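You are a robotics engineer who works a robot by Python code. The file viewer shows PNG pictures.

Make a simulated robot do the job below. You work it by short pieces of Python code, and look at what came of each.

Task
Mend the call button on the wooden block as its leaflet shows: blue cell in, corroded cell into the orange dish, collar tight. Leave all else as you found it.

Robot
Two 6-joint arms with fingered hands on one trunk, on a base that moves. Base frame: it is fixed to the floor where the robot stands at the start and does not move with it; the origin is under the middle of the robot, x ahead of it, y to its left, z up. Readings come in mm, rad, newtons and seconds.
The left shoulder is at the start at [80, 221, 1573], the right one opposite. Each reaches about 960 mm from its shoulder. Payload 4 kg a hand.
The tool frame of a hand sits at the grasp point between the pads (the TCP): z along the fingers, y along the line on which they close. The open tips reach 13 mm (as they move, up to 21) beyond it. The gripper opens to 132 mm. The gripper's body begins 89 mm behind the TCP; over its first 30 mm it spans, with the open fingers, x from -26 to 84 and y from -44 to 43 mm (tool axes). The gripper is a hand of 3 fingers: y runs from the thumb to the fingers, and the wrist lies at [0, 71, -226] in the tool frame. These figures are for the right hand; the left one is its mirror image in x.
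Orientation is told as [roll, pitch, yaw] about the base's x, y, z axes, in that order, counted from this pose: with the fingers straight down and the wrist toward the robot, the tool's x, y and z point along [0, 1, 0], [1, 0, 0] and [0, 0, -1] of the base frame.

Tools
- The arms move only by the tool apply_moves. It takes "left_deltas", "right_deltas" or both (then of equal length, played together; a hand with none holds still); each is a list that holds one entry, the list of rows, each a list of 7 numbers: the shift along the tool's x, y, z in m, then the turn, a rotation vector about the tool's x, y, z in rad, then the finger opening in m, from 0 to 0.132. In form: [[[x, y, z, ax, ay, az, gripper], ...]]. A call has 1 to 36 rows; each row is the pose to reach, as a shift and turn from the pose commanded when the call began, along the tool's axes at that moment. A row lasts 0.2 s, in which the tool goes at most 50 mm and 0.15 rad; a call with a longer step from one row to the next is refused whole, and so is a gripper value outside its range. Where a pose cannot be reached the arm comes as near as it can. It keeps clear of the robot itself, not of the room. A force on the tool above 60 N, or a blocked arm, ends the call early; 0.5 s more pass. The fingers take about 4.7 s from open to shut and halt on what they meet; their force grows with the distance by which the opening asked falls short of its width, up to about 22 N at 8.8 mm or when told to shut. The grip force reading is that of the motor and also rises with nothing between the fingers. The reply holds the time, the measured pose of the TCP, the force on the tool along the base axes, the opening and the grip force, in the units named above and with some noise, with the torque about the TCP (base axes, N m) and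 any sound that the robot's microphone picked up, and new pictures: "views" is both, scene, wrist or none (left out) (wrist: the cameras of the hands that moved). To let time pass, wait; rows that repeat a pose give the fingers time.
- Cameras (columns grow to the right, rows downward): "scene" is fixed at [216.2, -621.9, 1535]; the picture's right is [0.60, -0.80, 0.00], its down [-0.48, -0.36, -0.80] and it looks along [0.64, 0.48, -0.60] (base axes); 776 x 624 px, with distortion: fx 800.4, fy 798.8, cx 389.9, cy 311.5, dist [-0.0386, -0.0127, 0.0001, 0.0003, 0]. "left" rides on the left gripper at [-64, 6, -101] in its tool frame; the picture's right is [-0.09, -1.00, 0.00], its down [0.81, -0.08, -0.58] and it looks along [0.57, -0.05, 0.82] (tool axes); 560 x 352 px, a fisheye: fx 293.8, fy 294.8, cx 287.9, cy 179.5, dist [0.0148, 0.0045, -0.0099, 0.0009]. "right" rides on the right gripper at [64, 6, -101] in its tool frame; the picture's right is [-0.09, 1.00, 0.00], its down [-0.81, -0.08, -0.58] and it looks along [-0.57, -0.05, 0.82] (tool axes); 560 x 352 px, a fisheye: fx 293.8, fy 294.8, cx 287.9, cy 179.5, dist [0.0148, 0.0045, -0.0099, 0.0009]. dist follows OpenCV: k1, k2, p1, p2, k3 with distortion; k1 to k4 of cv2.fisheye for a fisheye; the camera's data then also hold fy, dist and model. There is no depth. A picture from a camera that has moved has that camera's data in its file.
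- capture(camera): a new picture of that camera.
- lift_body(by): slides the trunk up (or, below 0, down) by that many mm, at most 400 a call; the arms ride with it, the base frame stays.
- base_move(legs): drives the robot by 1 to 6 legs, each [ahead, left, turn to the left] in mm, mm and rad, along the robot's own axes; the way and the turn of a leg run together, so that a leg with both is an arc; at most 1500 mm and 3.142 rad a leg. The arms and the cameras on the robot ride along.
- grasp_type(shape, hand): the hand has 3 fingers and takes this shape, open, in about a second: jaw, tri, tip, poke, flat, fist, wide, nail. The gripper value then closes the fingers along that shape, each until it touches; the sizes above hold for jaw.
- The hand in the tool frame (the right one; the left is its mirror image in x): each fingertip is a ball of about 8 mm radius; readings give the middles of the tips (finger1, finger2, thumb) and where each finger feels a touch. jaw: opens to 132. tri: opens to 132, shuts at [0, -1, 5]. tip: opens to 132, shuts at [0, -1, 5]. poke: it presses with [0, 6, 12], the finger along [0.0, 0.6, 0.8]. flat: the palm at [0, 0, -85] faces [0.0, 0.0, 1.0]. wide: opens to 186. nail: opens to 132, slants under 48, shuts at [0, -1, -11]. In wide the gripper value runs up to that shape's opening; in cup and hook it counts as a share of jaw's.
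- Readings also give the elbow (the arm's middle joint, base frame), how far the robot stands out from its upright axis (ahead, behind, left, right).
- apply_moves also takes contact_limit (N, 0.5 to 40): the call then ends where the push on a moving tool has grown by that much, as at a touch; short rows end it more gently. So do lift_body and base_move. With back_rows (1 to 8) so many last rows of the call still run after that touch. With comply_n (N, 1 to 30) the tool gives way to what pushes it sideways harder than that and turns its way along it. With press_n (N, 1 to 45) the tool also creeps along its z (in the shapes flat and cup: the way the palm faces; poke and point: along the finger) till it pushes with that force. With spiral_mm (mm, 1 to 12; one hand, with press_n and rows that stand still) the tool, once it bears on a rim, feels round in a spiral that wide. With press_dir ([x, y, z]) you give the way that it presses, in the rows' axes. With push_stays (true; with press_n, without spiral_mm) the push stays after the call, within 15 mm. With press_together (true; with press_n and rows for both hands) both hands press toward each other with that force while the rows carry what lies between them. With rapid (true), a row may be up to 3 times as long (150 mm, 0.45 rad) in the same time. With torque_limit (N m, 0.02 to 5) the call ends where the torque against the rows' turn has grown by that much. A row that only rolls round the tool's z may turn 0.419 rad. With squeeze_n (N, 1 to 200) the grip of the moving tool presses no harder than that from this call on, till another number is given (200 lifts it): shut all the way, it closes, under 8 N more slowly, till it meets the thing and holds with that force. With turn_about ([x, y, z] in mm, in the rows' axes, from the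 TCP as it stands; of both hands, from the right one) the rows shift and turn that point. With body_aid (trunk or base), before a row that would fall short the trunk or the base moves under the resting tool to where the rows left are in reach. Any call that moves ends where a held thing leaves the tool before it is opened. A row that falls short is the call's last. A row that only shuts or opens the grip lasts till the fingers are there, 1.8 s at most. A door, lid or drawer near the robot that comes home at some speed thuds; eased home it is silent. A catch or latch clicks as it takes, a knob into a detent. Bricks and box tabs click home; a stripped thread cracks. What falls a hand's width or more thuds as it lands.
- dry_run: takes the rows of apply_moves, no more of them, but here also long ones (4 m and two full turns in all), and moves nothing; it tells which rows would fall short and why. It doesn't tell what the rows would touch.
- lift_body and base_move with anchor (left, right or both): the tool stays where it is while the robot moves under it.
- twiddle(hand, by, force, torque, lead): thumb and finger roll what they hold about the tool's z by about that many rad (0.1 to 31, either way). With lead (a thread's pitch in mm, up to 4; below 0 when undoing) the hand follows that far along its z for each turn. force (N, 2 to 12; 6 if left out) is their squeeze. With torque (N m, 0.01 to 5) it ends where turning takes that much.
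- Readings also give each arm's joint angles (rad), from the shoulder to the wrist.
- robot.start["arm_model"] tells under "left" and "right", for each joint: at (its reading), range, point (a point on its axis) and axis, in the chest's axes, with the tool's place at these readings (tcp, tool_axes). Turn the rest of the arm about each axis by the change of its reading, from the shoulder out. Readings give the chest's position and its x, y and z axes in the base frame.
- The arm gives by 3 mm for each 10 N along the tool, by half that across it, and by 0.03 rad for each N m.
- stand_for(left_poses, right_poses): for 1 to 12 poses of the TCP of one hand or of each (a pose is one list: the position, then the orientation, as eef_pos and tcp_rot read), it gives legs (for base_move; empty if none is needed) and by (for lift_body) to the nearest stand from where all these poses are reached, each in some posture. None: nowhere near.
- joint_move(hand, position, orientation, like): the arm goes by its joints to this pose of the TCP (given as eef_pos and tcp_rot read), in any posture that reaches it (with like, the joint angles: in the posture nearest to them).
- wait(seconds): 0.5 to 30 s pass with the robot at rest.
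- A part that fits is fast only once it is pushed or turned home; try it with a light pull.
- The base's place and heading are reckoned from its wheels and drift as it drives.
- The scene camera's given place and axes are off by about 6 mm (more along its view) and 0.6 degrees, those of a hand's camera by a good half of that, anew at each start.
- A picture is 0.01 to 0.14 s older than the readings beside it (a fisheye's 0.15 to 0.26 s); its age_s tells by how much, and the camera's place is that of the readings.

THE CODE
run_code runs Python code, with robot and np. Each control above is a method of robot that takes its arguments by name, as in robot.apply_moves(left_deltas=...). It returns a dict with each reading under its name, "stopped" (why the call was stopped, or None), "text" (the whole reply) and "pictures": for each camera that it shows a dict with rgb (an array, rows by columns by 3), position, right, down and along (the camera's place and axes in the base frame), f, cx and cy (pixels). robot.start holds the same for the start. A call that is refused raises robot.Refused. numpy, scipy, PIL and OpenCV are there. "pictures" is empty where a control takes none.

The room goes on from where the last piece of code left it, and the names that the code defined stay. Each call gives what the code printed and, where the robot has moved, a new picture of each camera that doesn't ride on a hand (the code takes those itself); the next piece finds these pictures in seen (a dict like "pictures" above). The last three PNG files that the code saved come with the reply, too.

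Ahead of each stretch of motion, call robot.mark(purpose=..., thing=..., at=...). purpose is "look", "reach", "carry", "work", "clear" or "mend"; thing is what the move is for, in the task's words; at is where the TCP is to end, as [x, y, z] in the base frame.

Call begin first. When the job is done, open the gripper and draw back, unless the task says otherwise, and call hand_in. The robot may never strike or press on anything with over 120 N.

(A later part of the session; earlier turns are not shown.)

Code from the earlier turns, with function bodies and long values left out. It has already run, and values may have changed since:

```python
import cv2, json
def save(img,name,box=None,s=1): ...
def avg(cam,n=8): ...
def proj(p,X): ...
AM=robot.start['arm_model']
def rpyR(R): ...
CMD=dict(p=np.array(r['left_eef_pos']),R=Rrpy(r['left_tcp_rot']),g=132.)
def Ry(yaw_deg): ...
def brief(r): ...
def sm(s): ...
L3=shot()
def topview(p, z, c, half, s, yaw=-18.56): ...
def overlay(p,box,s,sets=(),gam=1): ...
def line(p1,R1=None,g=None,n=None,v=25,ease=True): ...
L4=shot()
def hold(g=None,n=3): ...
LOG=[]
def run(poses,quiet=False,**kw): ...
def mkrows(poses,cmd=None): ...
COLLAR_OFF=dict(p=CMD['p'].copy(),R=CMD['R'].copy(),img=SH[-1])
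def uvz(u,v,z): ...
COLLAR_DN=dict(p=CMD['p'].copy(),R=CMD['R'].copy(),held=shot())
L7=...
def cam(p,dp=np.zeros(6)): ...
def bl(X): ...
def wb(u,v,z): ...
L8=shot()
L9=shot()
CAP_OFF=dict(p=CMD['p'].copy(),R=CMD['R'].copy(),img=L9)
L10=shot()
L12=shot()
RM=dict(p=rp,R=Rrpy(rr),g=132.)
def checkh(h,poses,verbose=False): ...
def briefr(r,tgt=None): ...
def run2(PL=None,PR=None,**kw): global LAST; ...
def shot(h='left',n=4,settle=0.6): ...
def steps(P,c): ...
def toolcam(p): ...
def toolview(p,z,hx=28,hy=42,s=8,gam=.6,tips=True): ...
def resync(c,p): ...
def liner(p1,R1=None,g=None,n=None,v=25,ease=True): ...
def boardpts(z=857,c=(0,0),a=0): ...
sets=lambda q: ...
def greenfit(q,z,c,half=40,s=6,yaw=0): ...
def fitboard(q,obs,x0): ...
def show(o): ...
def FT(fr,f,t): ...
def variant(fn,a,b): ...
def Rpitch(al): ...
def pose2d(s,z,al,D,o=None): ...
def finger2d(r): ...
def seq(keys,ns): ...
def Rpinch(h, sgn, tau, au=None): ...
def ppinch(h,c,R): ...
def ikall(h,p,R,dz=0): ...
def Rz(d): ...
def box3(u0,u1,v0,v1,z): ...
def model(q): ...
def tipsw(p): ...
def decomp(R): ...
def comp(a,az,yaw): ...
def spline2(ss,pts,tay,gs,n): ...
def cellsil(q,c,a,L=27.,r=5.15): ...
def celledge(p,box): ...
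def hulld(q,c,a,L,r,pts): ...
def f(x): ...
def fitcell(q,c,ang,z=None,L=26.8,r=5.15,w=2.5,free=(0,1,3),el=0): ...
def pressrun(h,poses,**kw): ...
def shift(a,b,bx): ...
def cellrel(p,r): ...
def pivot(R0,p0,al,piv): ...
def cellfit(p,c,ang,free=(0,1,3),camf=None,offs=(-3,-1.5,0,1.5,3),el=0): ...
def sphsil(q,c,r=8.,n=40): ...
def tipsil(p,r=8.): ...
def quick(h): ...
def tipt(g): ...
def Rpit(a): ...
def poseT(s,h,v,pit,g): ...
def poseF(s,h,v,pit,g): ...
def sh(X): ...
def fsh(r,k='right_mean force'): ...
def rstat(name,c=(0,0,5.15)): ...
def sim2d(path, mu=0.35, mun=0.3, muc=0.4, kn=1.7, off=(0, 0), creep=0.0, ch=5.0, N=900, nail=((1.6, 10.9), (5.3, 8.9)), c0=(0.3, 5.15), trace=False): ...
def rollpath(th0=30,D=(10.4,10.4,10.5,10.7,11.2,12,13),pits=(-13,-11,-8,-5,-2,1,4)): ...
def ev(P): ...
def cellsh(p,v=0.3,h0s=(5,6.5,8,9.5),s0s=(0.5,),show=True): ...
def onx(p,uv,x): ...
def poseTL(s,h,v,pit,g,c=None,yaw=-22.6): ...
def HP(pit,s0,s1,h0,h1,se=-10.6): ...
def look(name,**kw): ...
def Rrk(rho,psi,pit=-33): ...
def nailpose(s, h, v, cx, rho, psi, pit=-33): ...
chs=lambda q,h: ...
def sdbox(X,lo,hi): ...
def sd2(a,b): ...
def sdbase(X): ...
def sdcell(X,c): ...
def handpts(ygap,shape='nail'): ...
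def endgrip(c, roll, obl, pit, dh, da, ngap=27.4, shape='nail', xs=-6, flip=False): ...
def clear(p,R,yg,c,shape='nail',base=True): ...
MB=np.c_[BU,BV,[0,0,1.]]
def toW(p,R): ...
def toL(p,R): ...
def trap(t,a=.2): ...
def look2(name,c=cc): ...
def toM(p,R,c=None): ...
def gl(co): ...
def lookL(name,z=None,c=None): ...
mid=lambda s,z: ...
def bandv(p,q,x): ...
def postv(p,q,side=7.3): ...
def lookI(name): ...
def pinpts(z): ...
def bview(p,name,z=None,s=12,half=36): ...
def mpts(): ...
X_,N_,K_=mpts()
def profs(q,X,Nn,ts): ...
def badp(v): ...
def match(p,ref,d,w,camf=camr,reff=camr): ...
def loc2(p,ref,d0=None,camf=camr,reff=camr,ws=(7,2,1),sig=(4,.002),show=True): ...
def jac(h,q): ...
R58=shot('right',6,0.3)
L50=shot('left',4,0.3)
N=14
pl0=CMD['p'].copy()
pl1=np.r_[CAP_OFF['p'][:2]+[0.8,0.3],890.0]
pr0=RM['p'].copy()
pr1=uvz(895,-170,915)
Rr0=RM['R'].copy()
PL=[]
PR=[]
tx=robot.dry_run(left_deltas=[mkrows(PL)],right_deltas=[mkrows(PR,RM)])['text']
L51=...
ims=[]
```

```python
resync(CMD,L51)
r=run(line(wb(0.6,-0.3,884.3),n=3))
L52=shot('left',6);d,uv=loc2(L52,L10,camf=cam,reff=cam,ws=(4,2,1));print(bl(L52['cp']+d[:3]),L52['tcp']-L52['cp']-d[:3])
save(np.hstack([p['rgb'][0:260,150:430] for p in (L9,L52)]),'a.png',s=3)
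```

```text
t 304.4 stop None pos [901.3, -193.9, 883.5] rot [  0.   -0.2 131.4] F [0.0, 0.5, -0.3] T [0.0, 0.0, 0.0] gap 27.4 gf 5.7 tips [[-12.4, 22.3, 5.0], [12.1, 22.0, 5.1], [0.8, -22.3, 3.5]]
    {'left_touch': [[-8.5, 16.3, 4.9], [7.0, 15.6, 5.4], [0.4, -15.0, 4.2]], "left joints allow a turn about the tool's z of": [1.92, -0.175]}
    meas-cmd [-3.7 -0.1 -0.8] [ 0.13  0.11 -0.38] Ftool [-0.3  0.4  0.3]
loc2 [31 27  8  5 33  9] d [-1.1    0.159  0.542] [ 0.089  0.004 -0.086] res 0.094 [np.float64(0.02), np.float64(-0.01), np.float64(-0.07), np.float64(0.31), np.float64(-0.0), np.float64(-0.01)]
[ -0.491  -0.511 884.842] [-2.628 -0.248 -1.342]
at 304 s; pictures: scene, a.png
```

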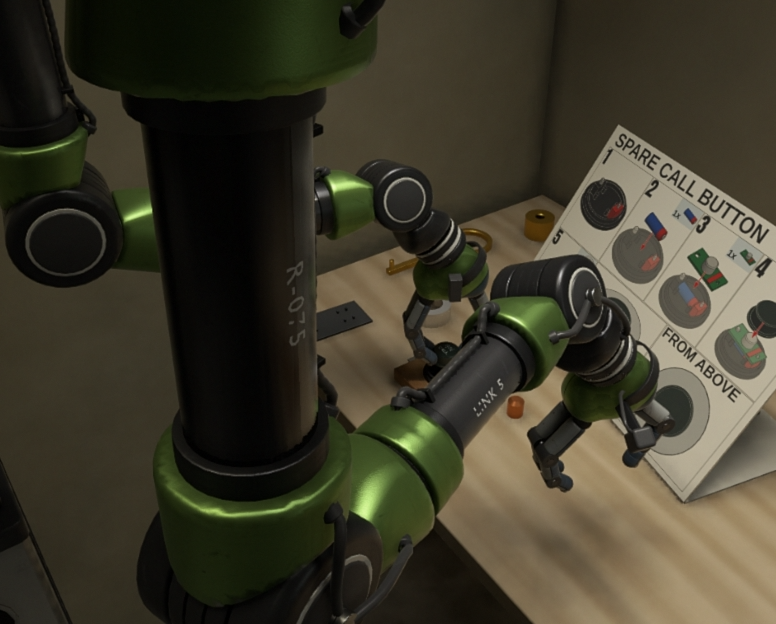

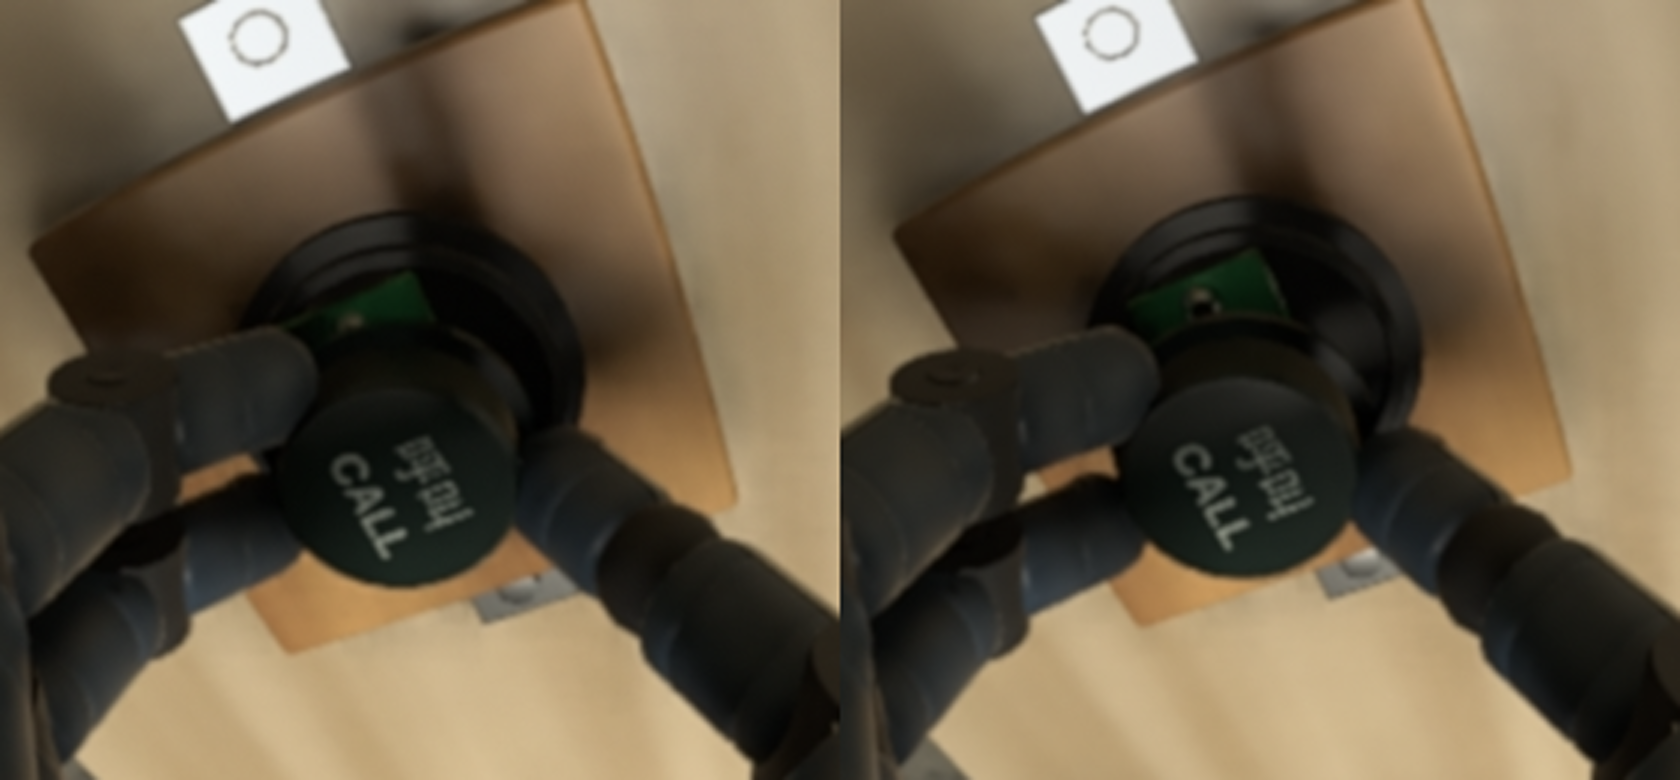

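```python
resync(CMD,L52)
P=[(wb(u,-0.5,z),CMD['R'],12) for u,z in ((0.3,884.4),(0.55,883.8),(0.55,882.8),(0.55,881.5),(0.55,880),(0.55,878.7),(0.55,877.5),(0.55,876.5),(0.55,875.7))]
r=run(P,contact_limit=3)
L53=shot('left',6);d,uv=loc2(L53,L10,camf=cam,reff=cam,ws=(5,2,1));print(bl(L53['cp']+d[:3]),L53['tcp']-L53['cp']-d[:3])
save(np.hstack([p['rgb'][40:220,190:390] for p in (L9,L53)]),'a.png',s=4)
```

```text
t 306.9 stop stopped in row 9 (left hand): the force on the tool changed by as much as was asked; the commanded pose now lies on the row's line, as far along as the tool got pos [903.6, -193.5, 877.3] rot [  0.   -0.2 131.4] F [0.2, 0.8, 0.8] T [0.03, 0.01, -0.04] gap 27.7 gf 5.9 tips [[-12.4, 22.3, 5.0], [12.1, 22.0, 5.1], [0.8, -22.3, 3.5]]
    {'left_touch': [[-8.8, 15.6, 5.2], [8.2, 16.6, 4.7], [0.2, -15.4, 3.9]], "left joints allow a turn about the tool's z of": [2.094, -0.175], 'stopped in row 9 (left hand)': "the force on the tool changed by as much as was asked; the commanded pose now lies on the row's line, as far along as the tool got"}
    meas-cmd [-1.3  0.5  1.6] [ 0.13  0.11 -0.29] Ftool [-0.7  0.5 -0.8]
loc2 [31 22  7  3 31  5] d [ 2.693 -0.91  -0.087] [ 0.072 -0.034  0.25 ] res 0.093 [np.float64(-0.0), np.float64(-0.01), np.float64(-0.1), np.float64(0.3), np.float64(-0.0), np.float64(-0.01)]
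[  1.992  -0.451 877.213] [-2.693  0.91   0.087]
at 307 s; pictures: scene, a.png
```

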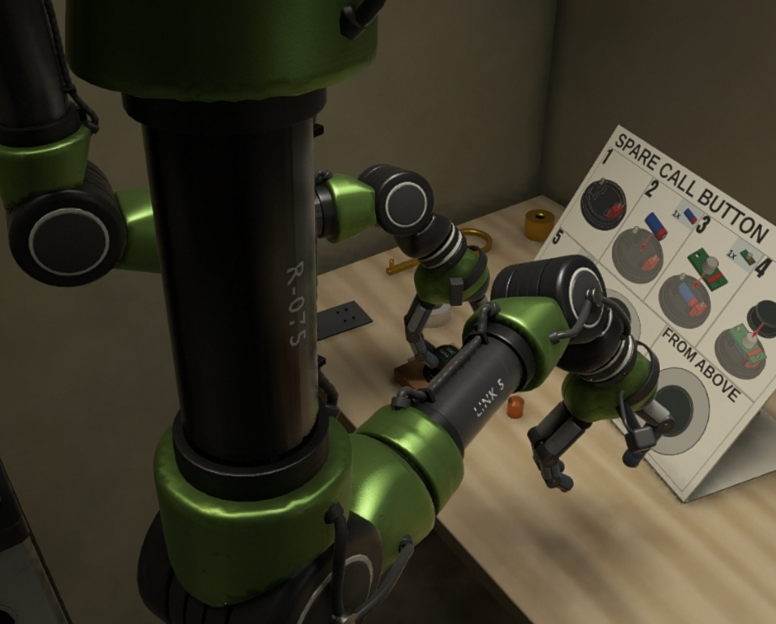

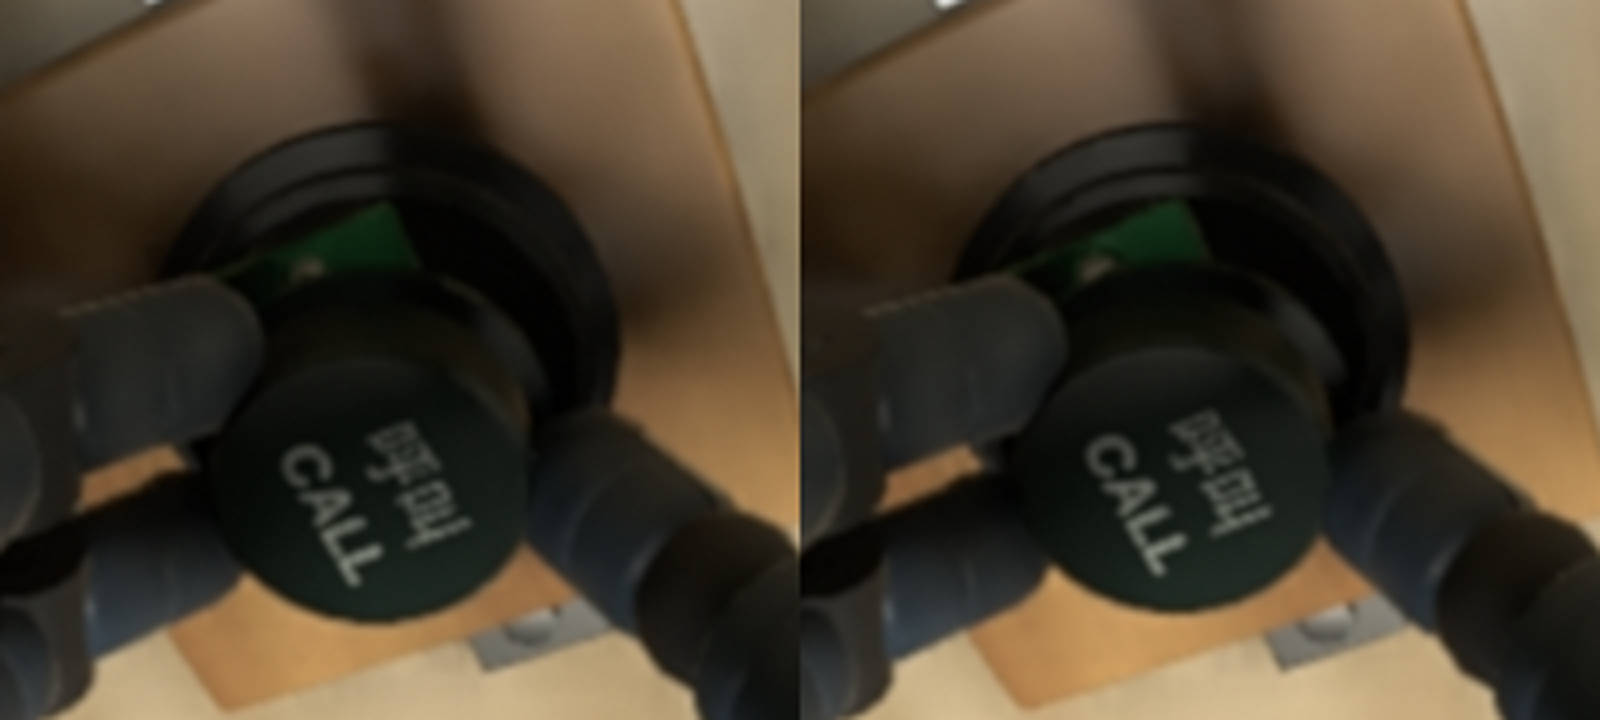

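```python
resync(CMD,L53);print(rpyR(CMD['R']))
r=run(line(CMD['p']+MB@[-1.7,0,0.0],n=3)+[])
L54=shot('left',6);d,uv=loc2(L54,L10,camf=cam,reff=cam,ws=(5,2,1));print(bl(L54['cp']+d[:3]),L54['tcp']-L54['cp']-d[:3])
def capview(ps,name,z=874.5):
    ims=[]
    for p in ps:
        q=cam(p,p['d']);im=topview(q,z,wb(0,0,0),26,11,yaw=70.84);im=(255*(im/255.)**.5).astype(np.uint8).copy();cv2.circle(im,(286,286),int(16.3*11),(255,255,0),1);ims.append(im)
    save(np.hstack(ims),name)
capview((L8,L9,L54),'a.png')
```

```text
[ 0.    -0.003  2.298]
t 307.9 stop None pos [902.0, -193.1, 877.6] rot [  0.   -0.1 131.4] F [0.3, -0.1, 1.6] T [-0.04, 0.01, 0.02] gap 27.7 gf 5.6 tips [[-12.4, 22.3, 5.0], [12.1, 22.0, 5.1], [0.8, -22.3, 3.5]]
    {'left_touch': [[-8.7, 16.4, 4.8], [8.0, 15.5, 4.7], [0.2, -14.4, 4.0]], "left joints allow a turn about the tool's z of": [2.094, -0.175]}
    meas-cmd [-2.7  0.8  0.4] [-0.09 -0.08 -0.25] Ftool [-0.2 -0.3 -1.6]
loc2 [31 24  7  2 31  4] d [ 0.574 -0.467 -0.062] [ 0.059 -0.04   0.061] res 0.087 [np.float64(-0.0), np.float64(-0.01), np.float64(0.0), np.float64(0.32), np.float64(-0.0), np.float64(-0.01)]
[  0.988  -0.704 877.15 ] [-3.261  1.22   0.45 ]
at 308 s; pictures: scene, a.png
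```

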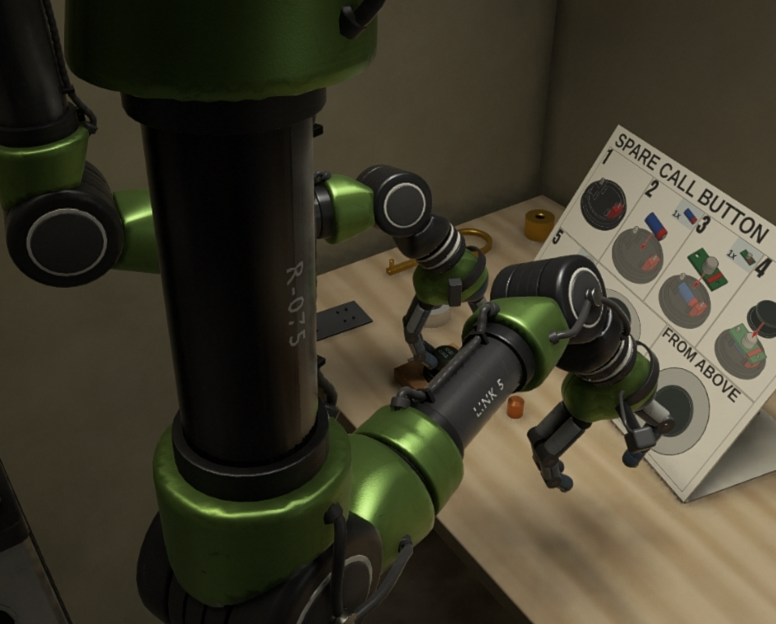

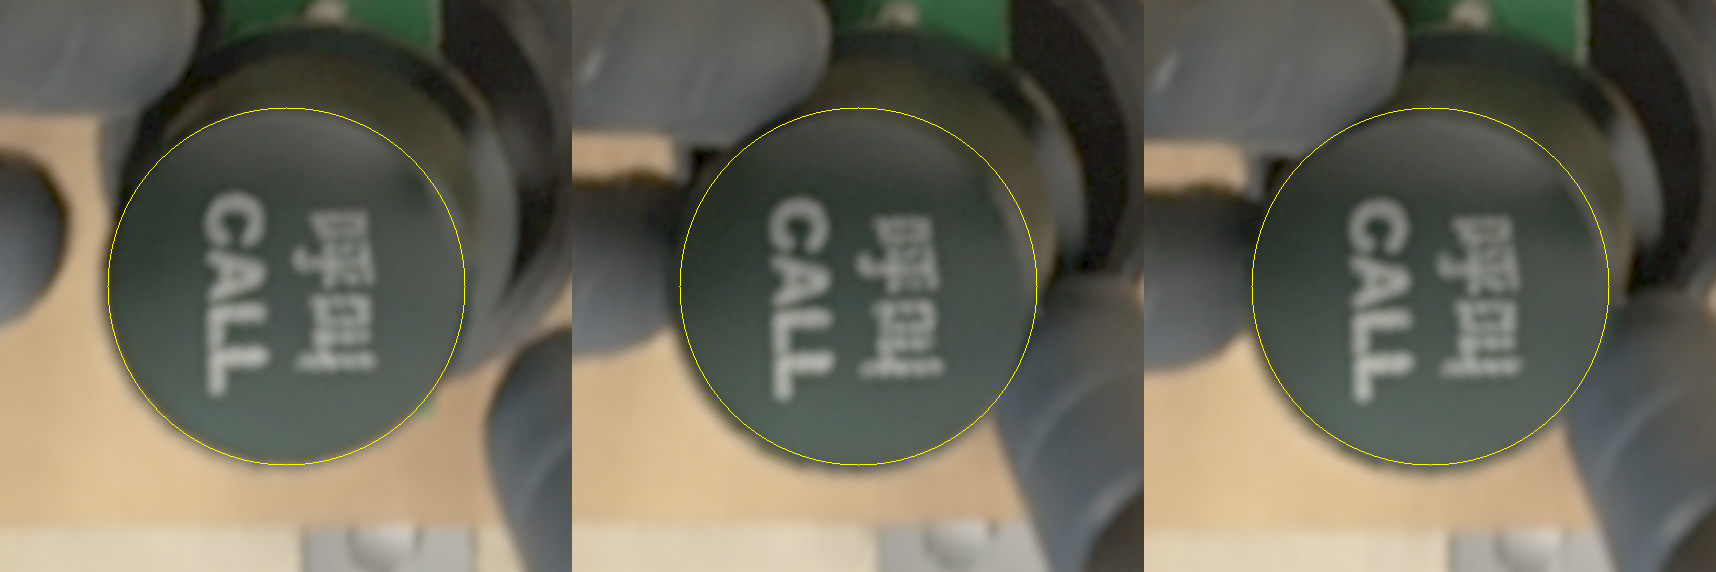

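```python
resync(CMD,L54)
print(np.array(AM['left']['range']))
for dz in (0,-35):
    P=[(np.r_[904.5,-192.7,864+dz],Ry(y),40) for y in np.arange(132,-200,-12)]
    checkh('left',P,True)
print({k:(v if k!='img' else None) for k,v in COLLAR_DN.items()},{k:(v if k!='img' else None) for k,v in COLLAR_OFF.items()})
for i,(r,p,R,kw) in enumerate(LOG[:32]):
    print(i,r['t'],p.round(1),round(np.degrees(rpyR(R)[2]),1),'m',r['left_eef_pos'],'F',r['left_wrist_force'],'T',r['left_ft_torque'],r['left_finger_gap'],r['left_finger_force'],kw,(r['stopped'] or '')[:60],r.get('sound'),r['trunk travel left (down, up)'])
```

```text
ition': array([1068. ,  -43.5,  935.6]), 'right': array([ 0.734, -0.679,  0.   ]), 'down': array([-0.556, -0.601,  0.575]), 'along': array([-0.39 , -0.422, -0.819]), 'f': 293.8, 'cx': 287.9, 'cy': 179.5, 'fy': 294.8, 'dist': array([ 0.015,  0.004, -0.01 ,  0.001]), 'model': 'fisheye', 'age_s': 0.225, 'rgb': array([[[  0,   0,   0],
        [  0,   0,   0],
        [  0,   0,   0],
        ...,
        [145, 126,  94],
        [145, 127,  94],
        [143, 126,  93]],

       [[  0,   0,   0],
        [  0,   0,   0],
        [  0,   0,   0],
        ...,
        [145, 127,  94],
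        [145, 127,  94],
        [144, 127,  94]],

       [[  0,   0,   0],
        [  0,   0,   0],
        [  0,   0,   0],
        ...,
        [144, 126,  94],
        [144, 127,  94],
        [144, 127,  94]],

       ...,

       [[  0,   0,   0],
        [ 11,  10,   6],
        [ 34,  32,  24],
        ...,
        [215, 206, 177],
        [215, 205, 176],
        [215, 205, 177]],

       [[  0,   0,   0],
        [  2,   2,   0],
        [ 22,  20,  14],
        ...,
        [215, 206, 177],
        [216, 206, 177],
        [215, 205, 176]],

       [[  0,   0,   0],
        [  0,   0,   0],
        [ 10,   9,   4],
        ...,
        [216, 206, 177],
        [216, 206, 178],
        [216, 206, 177]]], shape=(352, 560, 3), dtype=uint8), 'spread': array([0., 0., 0.]), 'tcp': array([1023.1,  -91.4,  833.9]), 'R': array([[-0.744, -0.668, -0.002],
       [-0.668,  0.744, -0.001],
       [ 0.002,  0.001, -1.   ]]), 'cp': array([1024.376,  -90.848,  834.   ]), 'cR': array([[-0.743, -0.669,  0.   ],
       [-0.669,  0.743,  0.   ],
       [ 0.   ,  0.   , -1.   ]]), 'tips': array([[-12.2,  33.3,   4.8],
       [ 12.1,  33. ,   4.7],
       [  0.1, -34.7,   3.4]])}, 'open': {'position': array([1067.225,  -42.75 ,  935.   ]), 'right': array([ 0.736, -0.677, -0.004]), 'down': array([-0.552, -0.602,  0.577]), 'along': array([-0.393, -0.422, -0.817]), 'f': 293.8, 'cx': 287.9, 'cy': 179.5, 'fy': 294.8, 'dist': array([ 0.015,  0.004, -0.01 ,  0.001]), 'model': 'fisheye', 'age_s': 0.237, 'rgb': array([[[  1,   1,   1],
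        [  0,   0,   0],
        [  0,   0,   0],
        ...,
        [140, 122,  92],
        [140, 123,  91],
        [139, 122,  91]],

       [[  0,   0,   0],
        [  0,   0,   1],
        [  0,   0,   0],
        ...,
        [140, 122,  92],
        [139, 122,  90],
        [140, 122,  90]],

       [[  0,   0,   0],
        [  0,   0,   0],
        [  0,   0,   0],
        ...,
        [139, 122,  90],
        [140, 122,  90],
        [141, 124,  92]],

       ...,

       [[  1,   0,   0],
        [ 10,   8,   4],
        [ 32,  30,  22],
        ...,
        [208, 200, 171],
        [209, 200, 172],
        [208, 199, 171]],

       [[  0,   1,   0],
        [  2,   2,   0],
        [ 22,  20,  15],
        ...,
        [208, 199, 171],
        [208, 200, 171],
        [209, 200, 171]],

       [[  0,   1,   0],
        [  1,   0,   0],
        [  9,   8,   3],
        ...,
        [208, 199, 172],
        [208, 199, 171],
        [208, 200, 171]]], shape=(352, 560, 3), dtype=uint8), 'spread': array([0.179, 0.166, 0.   ]), 'tcp': array([1021.7,  -90.8,  833.4]), 'R': array([[-0.743, -0.669, -0.003],
       [-0.669,  0.743,  0.002],
       [ 0.001,  0.003, -1.   ]]), 'cp': array([1024.376,  -90.848,  834.   ]), 'cR': array([[-0.743, -0.669,  0.   ],
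       [-0.669,  0.743,  0.   ],
       [ 0.   ,  0.   , -1.   ]]), 'tips': array([[-12.1,  40.2,   5.2],
       [ 11.5,  41.6,   5. ],
       [  0.5, -34.9,   4.4]])}} {'p': array([ 904.901, -193.146,  867.313]), 'R': array([[-0.743, -0.669,  0.   ],
       [-0.669,  0.743,  0.   ],
       [ 0.   ,  0.   , -1.   ]]), 'img': None}
0 16.9 [ 903.5 -194.5  860. ] 164.0 m [901.1, -195.2, 860.6] F [0.8, 0.2, -0.6] T [0.05, 0.05, -0.03] 51.7 8.8 {}  None [-825.0, 15.0]
1 19.3 [ 903.5 -194.5  860.2] -166.0 m [902.3, -196.0, 860.5] F [4.5, -1.0, -0.7] T [0.01, 0.0, -0.04] 50.8 22.0 {}  None [-825.0, 15.0]
2 22.0 [ 905.2 -193.8  860.7] -91.0 m [904.0, -192.8, 860.0] F [5.5, 2.6, -0.5] T [-0.07, 0.0, -0.04] 50.8 21.7 {}  None [-825.0, 15.0]
3 25.2 [ 904.1 -191.4  861.5] 19.0 m [901.5, -190.2, 859.5] F [0.7, 2.1, -0.7] T [0.07, -0.09, -0.04] 50.8 22.3 {}  None [-825.0, 15.0]
4 28.9 [ 902.8 -194.   862.9] 132.0 m [901.8, -195.0, 860.3] F [-0.3, -3.3, -4.5] T [0.1, 0.09, 0.0] 50.8 22.1 {}  None [-825.0, 15.0]
5 34.3 [ 904.5 -192.7  861.3] 164.0 m [903.5, -193.3, 860.7] F [-0.9, -0.3, -1.1] T [0.0, 0.02, -0.02] 72.9 0.0 {}  None [-825.0, 15.0]
6 35.9 [ 904.5 -192.7  861.3] 164.0 m [903.6, -194.0, 860.4] F [3.1, 1.0, 0.0] T [0.07, 0.09, 0.03] 52.1 22.4 {}  None [-825.0, 15.0]
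7 38.8 [ 904.6 -193.   863. ] -100.0 m [902.7, -192.6, 861.4] F [2.0, 2.4, -1.4] T [-0.04, 0.02, -0.06] 51.9 22.0 {}  None [-825.0, 15.0]
8 43.1 [ 904.2 -192.4  864.7] 50.0 m [902.3, -194.5, 863.4] F [-1.5, -2.4, -5.2] T [0.1, -0.05, -0.04] 51.3 22.3 {}  None [-825.0, 15.0]
9 45.9 [ 904.6 -192.7  865.1] 132.0 m [902.1, -193.7, 863.7] F [0.5, -3.2, -4.2] T [0.03, 0.03, -0.12] 51.3 22.3 {}  None [-825.0, 15.0]
10 52.5 [ 904.5 -192.7  863.4] 164.0 m [902.3, -193.3, 863.6] F [2.8, -1.0, 0.0] T [-0.01, 0.06, -0.06] 51.3 22.3 {}  None [-825.0, 15.0]
11 55.4 [ 904.6 -192.1  866. ] -100.0 m [903.1, -192.4, 863.0] F [1.7, 0.3, -7.0] T [-0.06, -0.02, -0.04] 51.5 22.2 {}  None [-825.0, 15.0]
12 60.1 [ 904.1 -193.2  866.8] 50.0 m [901.9, -194.2, 866.3] F [0.2, -0.4, 0.4] T [-0.01, -0.02, 0.0] 50.9 21.6 {}  None [-825.0, 15.0]
13 63.1 [ 904.9 -193.1  867.3] 132.0 m [902.4, -194.2, 866.7] F [0.2, 0.2, -0.3] T [0.0, -0.02, 0.0] 50.9 21.4 {}  None [-825.0, 15.0]
14 65.6 [ 904.9 -193.1  909.3] 132.0 m [902.5, -193.0, 909.3] F [-0.2, -0.2, -0.6] T [0.01, -0.02, 0.0] 50.9 21.8 {'contact_limit': 5}  None [-825.0, 15.0]
15 67.5 [1024.4  -90.8  859. ] 132.0 m [1023.1, -89.8, 857.7] F [0.6, -0.2, -0.1] T [-0.01, -0.03, 0.03] 50.9 22.5 {}  None [-825.0, 15.0]
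16 71.4 [1024.4  -90.8  834. ] 132.0 m [1023.1, -91.4, 833.9] F [-0.5, -0.3, 1.5] T [0.07, 0.03, 0.04] 51.7 22.3 {'contact_limit': 2.5}  None [-825.0, 15.0]
17 73.7 [1024.4  -90.8  834. ] 132.0 m [1021.7, -90.8, 833.4] F [0.1, 1.2, 3.3] T [0.14, 0.09, 0.02] 60.3 0.0 {}  None [-825.0, 15.0]
18 76.9 [ 904.5 -192.7  900. ] 132.0 m [902.5, -192.6, 900.0] F [-0.3, 0.4, 0.3] T [-0.01, -0.01, -0.04] 48.4 0.1 {}  None [-825.0, 15.0]
19 78.3 [ 905.4 -193.9  875.5] 132.0 m [903.0, -193.6, 875.8] F [0.0, 0.6, -0.1] T [-0.01, 0.01, 0.02] 39.7 0.1 {}  None [-825.0, 15.0]
20 79.8 [ 905.4 -193.9  875.5] 132.0 m [902.6, -193.8, 875.9] F [0.5, 0.9, 0.3] T [0.01, 0.01, -0.01] 27.2 5.7 {'squeeze_n': 6}  None [-825.0, 15.0]
21 81.5 [ 905.4 -193.9  899.5] 132.0 m [902.4, -193.7, 899.8] F [-0.2, -0.1, 0.0] T [0.0, 0.02, -0.03] 27.2 5.8 {'contact_limit': 4}  None [-825.0, 15.0]
22 83.7 [914.4 -66.6 848. ] 132.0 m [911.1, -66.5, 847.9] F [-0.1, 0.3, 0.0] T [0.03, -0.02, 0.0] 27.2 5.7 {}  None [-825.0, 15.0]
23 85.9 [914.4 -66.6 835.2] 132.0 m [911.9, -66.9, 835.5] F [-1.1, -0.3, -0.1] T [-0.01, -0.04, 0.02] 26.9 5.9 {'contact_limit': 2.5}  None [-825.0, 15.0]
24 87.6 [914.4 -66.6 834.8] 132.0 m [912.0, -67.0, 835.5] F [0.4, 0.2, 0.2] T [-0.02, 0.0, 0.01] 39.4 0.1 {}  None [-825.0, 15.0]
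25 90.1 [ 904.5 -192.9  898. ] 139.0 m [902.8, -192.4, 898.1] F [0.6, 0.0, -0.3] T [0.01, 0.02, -0.01] 39.4 0.0 {}  None [-825.0, 15.0]
26 300.1 [914.4 -66.6 835.5] 132.0 m [910.2, -66.8, 835.4] F [-0.4, 0.3, 0.9] T [0.01, 0.0, 0.03] 27.9 5.7 {'squeeze_n': 6}  None [-790.0, 50.0]
27 304.4 [ 905.  -193.8  884.3] 131.8 m [901.3, -193.9, 883.5] F [0.0, 0.5, -0.3] T [0.0, 0.0, 0.0] 27.4 5.7 {}  None [-790.0, 50.0]
28 306.9 [ 903.6 -193.5  877.3] 131.4 m [903.6, -193.5, 877.3] F [0.2, 0.8, 0.8] T [0.03, 0.01, -0.04] 27.7 5.9 {'contact_limit': 3} stopped in row 9 (left hand): the force on the tool changed  None [-790.0, 50.0]
29 307.9 [ 904.7 -193.9  877.2] 131.7 m [902.0, -193.1, 877.6] F [0.3, -0.1, 1.6] T [-0.04, 0.01, 0.02] 27.7 5.6 {}  None [-790.0, 50.0]
at 308 s; pictures: none, as the robot has not moved
```

```python
print(np.array(AM['left']['range']))
for dz in (0,-35):
    P=[(np.r_[904.5,-192.7,864+dz],Ry(y),40) for y in np.arange(132,-200,-16.4)]
    checkh('left',P,True)
print(list(COLLAR_DN))
save(np.hstack([p['rgb'][0:280,130:450] for p in (L4,COLLAR_OFF['img'])]),'a.png',s=3)
k=[k for k in COLLAR_DN if isinstance(COLLAR_DN[k],dict)]
save(np.hstack([COLLAR_DN[x]['rgb'][0:280,130:450] for x in k]),'b.png',s=3)
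save(L3['rgb'],'c.png',s=2)
```

```text
[[-1.867  1.867]
 [-1.152  2.164]
 [ 0.     0.   ]
 [ 0.035  2.566]
 [-2.862  2.862]
 [-2.007  2.007]
 [-3.002  3.002]]
[919. 105. 864.] [-0.186 -0.134  0.     1.604  0.296 -0.825  2.674] 0.0
[919. 105. 864.] [-0.132 -0.108  0.     1.579  0.515 -0.961  2.275] 0.0
[919. 105. 864.] [-0.093 -0.068  0.     1.538  0.641 -1.139  1.961] 0.0
[919. 105. 864.] [-0.07  -0.018  0.     1.485  0.695 -1.327  1.704] 0.0
[919. 105. 864.] [-0.064  0.037  0.     1.423  0.7   -1.509  1.474] 0.0
[919. 105. 864.] [-0.073  0.092  0.     1.357  0.663 -1.676  1.254] 0.0
[919. 105. 864.] [-0.094  0.145  0.     1.292  0.59  -1.82   1.03 ] 0.0
[919. 105. 864.] [-0.124  0.19   0.     1.233  0.482 -1.938  0.793] 0.0
[919. 105. 864.] [-0.163  0.221  0.     1.185  0.342 -2.007  0.544] 0.0212
[919. 105. 864.] [-0.207  0.234  0.     1.145  0.178 -2.007  0.281] 0.0827
[919. 105. 864.] [-0.246  0.241  0.     1.127  0.001 -2.007  0.   ] 0.1038
[919. 105. 864.] [-0.285  0.234  0.     1.145 -0.177 -2.007 -0.28 ] 0.0828
[919. 105. 864.] [-0.329  0.221  0.     1.185 -0.341 -2.007 -0.544] 0.0214
[919. 105. 864.] [-0.368  0.19   0.     1.233 -0.48  -1.938 -0.793] 0.0
[919. 105. 864.] [-0.398  0.145  0.     1.292 -0.588 -1.82  -1.029] 0.0
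[919. 105. 864.] [-0.419  0.092  0.     1.357 -0.662 -1.676 -1.253] 0.0
[919. 105. 864.] [-0.428  0.037  0.     1.423 -0.698 -1.51  -1.474] 0.0
[919. 105. 864.] [-0.422 -0.018  0.     1.485 -0.694 -1.328 -1.703] 0.0
[919. 105. 864.] [-0.399 -0.068  0.     1.538 -0.64  -1.139 -1.96 ] 0.0
[919. 105. 864.] [-0.36  -0.108  0.     1.579 -0.515 -0.961 -2.274] 0.0
[919. 105. 864.] [-0.306 -0.134  0.     1.604 -0.295 -0.825 -2.673] 0.0
left ik worst 0.1038 margin 0.0 maxstep 0.4 qend [-0.306 -0.134  0.     1.604 -0.295 -0.825 -2.673]
[919. 105. 829.] [-0.186 -0.109  0.     1.475  0.329 -0.725  2.628] 0.0
[919. 105. 829.] [-0.132 -0.083  0.     1.448  0.557 -0.87   2.207] 0.0
[919. 105. 829.] [-0.093 -0.043  0.     1.406  0.674 -1.054  1.888] 0.0
[919. 105. 829.] [-0.07   0.008  0.     1.35   0.716 -1.245  1.63 ] 0.0
[919. 105. 829.] [-0.065  0.064  0.     1.285  0.707 -1.425  1.402] 0.0
[919. 105. 829.] [-0.073  0.122  0.     1.214  0.659 -1.586  1.184] 0.0
[919. 105. 829.] [-0.094  0.177  0.     1.143  0.577 -1.723  0.964] 0.0
[919. 105. 829.] [-0.124  0.226  0.     1.077  0.464 -1.832  0.736] 0.0
[919. 105. 829.] [-0.161  0.264  0.     1.024  0.326 -1.91   0.498] 0.0
[919. 105. 829.] [-0.203  0.289  0.     0.988  0.168 -1.957  0.251] 0.0
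[919. 105. 829.] [-0.246  0.297  0.     0.976  0.001 -1.973  0.   ] 0.0
[919. 105. 829.] [-0.289  0.289  0.     0.988 -0.167 -1.957 -0.251] 0.0
[919. 105. 829.] [-0.331  0.264  0.     1.024 -0.324 -1.91  -0.498] 0.0
[919. 105. 829.] [-0.368  0.226  0.     1.077 -0.463 -1.832 -0.736] 0.0
[919. 105. 829.] [-0.398  0.177  0.     1.143 -0.575 -1.723 -0.964] 0.0
[919. 105. 829.] [-0.419  0.122  0.     1.214 -0.657 -1.586 -1.184] 0.0
[919. 105. 829.] [-0.428  0.064  0.     1.285 -0.706 -1.425 -1.402] 0.0
[919. 105. 829.] [-0.422  0.008  0.     1.35  -0.715 -1.245 -1.63 ] 0.0
[919. 105. 829.] [-0.399 -0.043  0.     1.406 -0.673 -1.054 -1.887] 0.0
[919. 105. 829.] [-0.36  -0.083  0.     1.448 -0.556 -0.87  -2.206] 0.0
[919. 105. 829.] [-0.306 -0.109  0.     1.475 -0.328 -0.725 -2.627] 0.0
left ik worst 0.0 margin 0.034 maxstep 0.422 qend [-0.306 -0.109  0.     1.475 -0.328 -0.725 -2.627]
['p', 'R', 'held', 'open']
at 308 s; pictures: a.png, b.png, c.png
```

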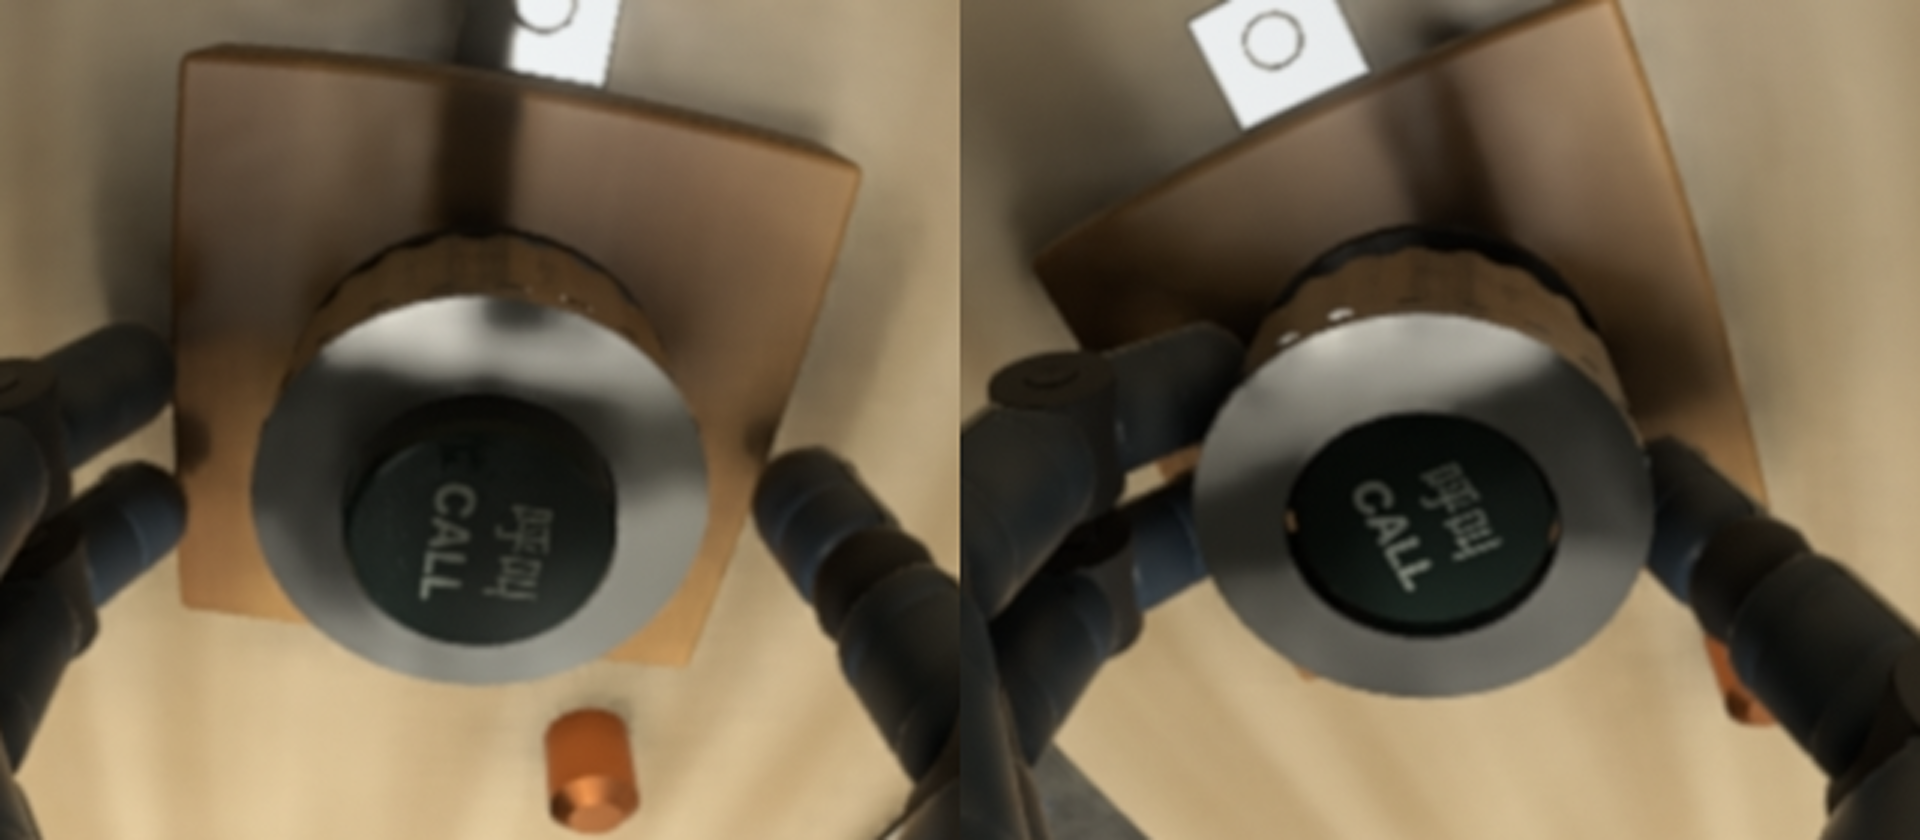

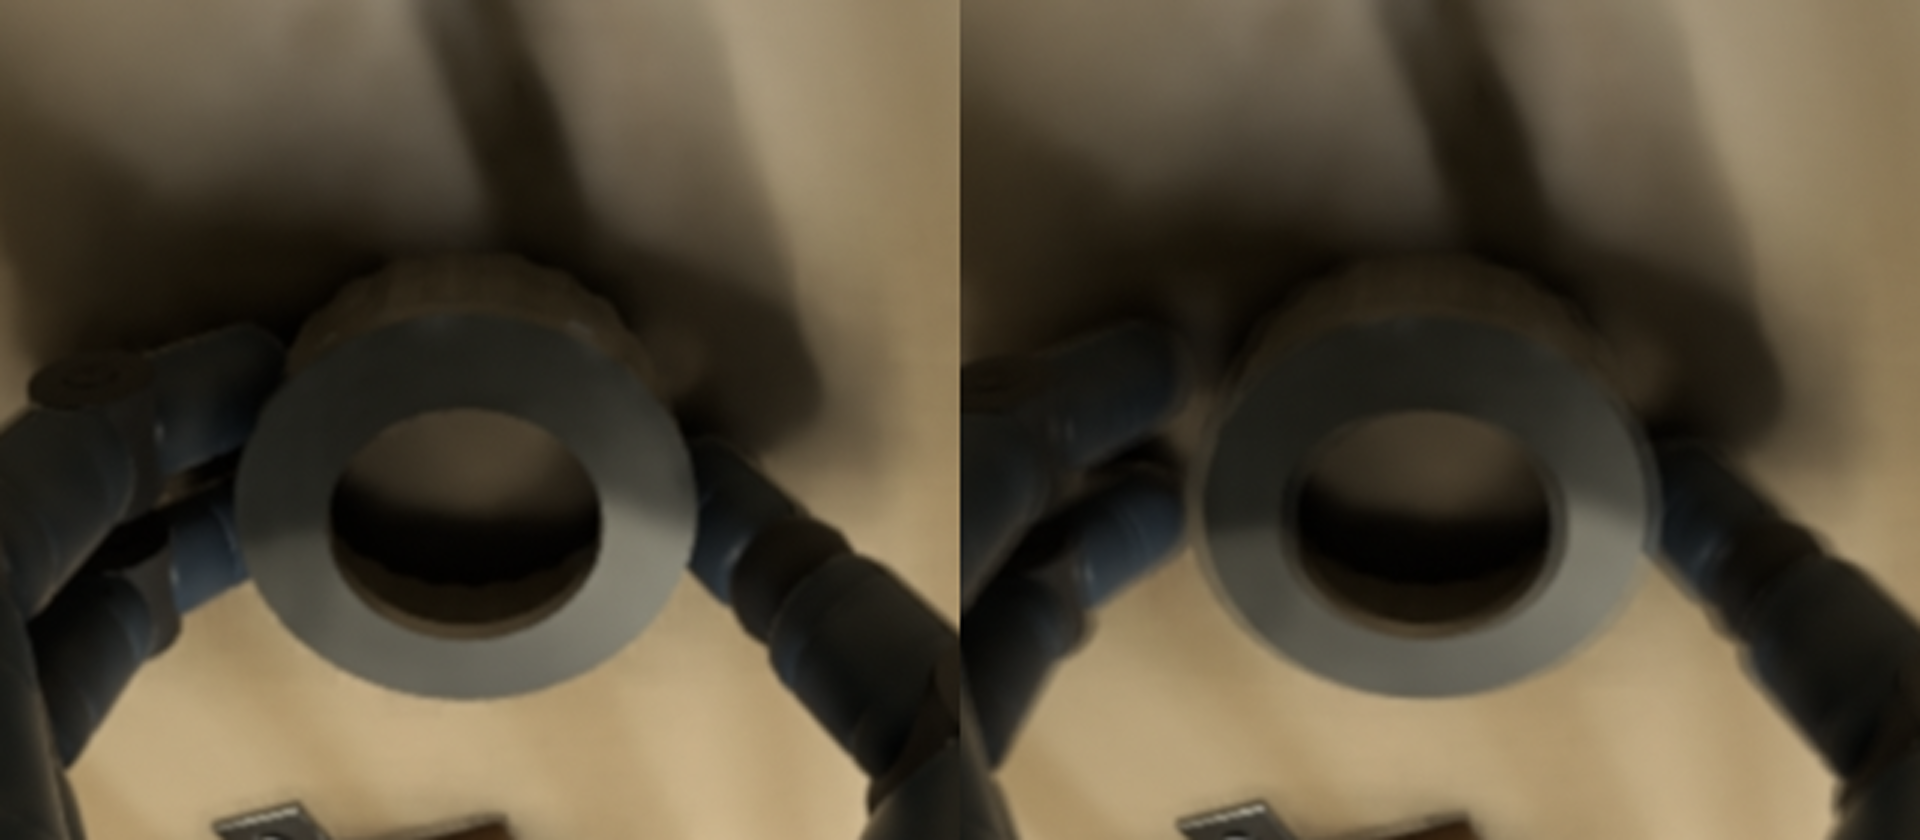

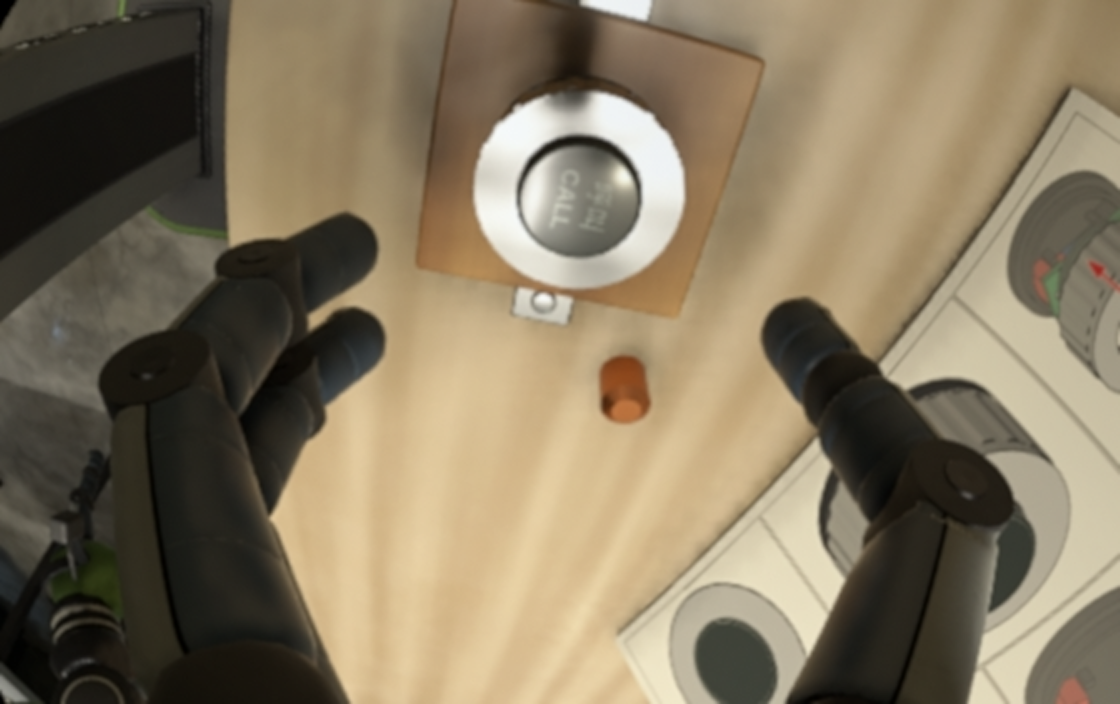

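```python
robot.mark(purpose='clear',thing='cap of the call button',at=(CMD['p']+[0,0,40]).round(1).tolist())
r=run(hold(44,2))
print('gap',r['left_finger_gap'],r.get('left_touch'))
if r['left_finger_gap']>36:
    r=robot.lift_body(by=40);LAST=r;brief(r);briefr(r)
    CMD['p']=CMD['p']+[0,0,40];RM['p']=RM['p']+[0,0,40]
    L55=shot('left',6,0.3);d,uv=loc2(L55,L7,camf=cam,reff=cam,ws=(5,2,1));print(bl(L55['cp']+d[:3]),L55['tcp']-L55['cp']-d[:3])
    capview((L7,L54,L55),'a.png');save(L55['rgb'],'b.png',s=2)
```

```text
t 309.4 stop None pos [902.5, -194.0, 876.2] rot [  0.   -0.1 131.4] F [0.2, 0.2, 0.3] T [0.01, 0.02, -0.03] gap 44.4 gf 0.1 tips [[-12.1, 30.2, 5.1], [11.2, 31.3, 5.8], [-0.2, -30.9, 4.3]]
    {'left_mean force': [0.28, -0.09, 0.76], "left joints allow a turn about the tool's z of": [2.094, -0.175]}
    meas-cmd [-2.8  0.3 -1. ] [-0.09 -0.08 -0.31] Ftool [-0.3  0.  -0.3]
gap 44.4 None
t 310.4 stop None pos [901.4, -194.0, 914.6] rot [  0.   -0.2 131.4] F [-0.5, -0.7, 0.7] T [0.04, -0.05, -0.02] gap 44.6 gf 0.2 tips [[-12.1, 30.2, 5.1], [11.2, 31.3, 5.8], [-0.2, -30.9, 4.3]]
R t 310.4 stop None pos [793.8, -447.3, 957.3] rot [  0.2   1.7 140.6] F [0.5, -0.5, -0.2] T [-0.01, -0.02, 0.03] gap 59.8 gf 0.0 tips [[12.3, 37.4, -2.6], [-12.0, 38.5, -2.7], [-0.6, -39.4, -4.3]] trunk [-830.0, 10.0]
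loc2 [31 26 15 19 54 28] d [-1.01   0.659 -4.167] [ 0.032 -0.044 -0.101] res 0.097 [np.float64(0.0), np.float64(-0.09), np.float64(-0.01), np.float64(0.01), np.float64(0.0), np.float64(0.0)]
[ -0.183  -0.413 912.983] [-2.851 -0.34   1.617]
at 310 s; pictures: scene, a.png, b.png
```

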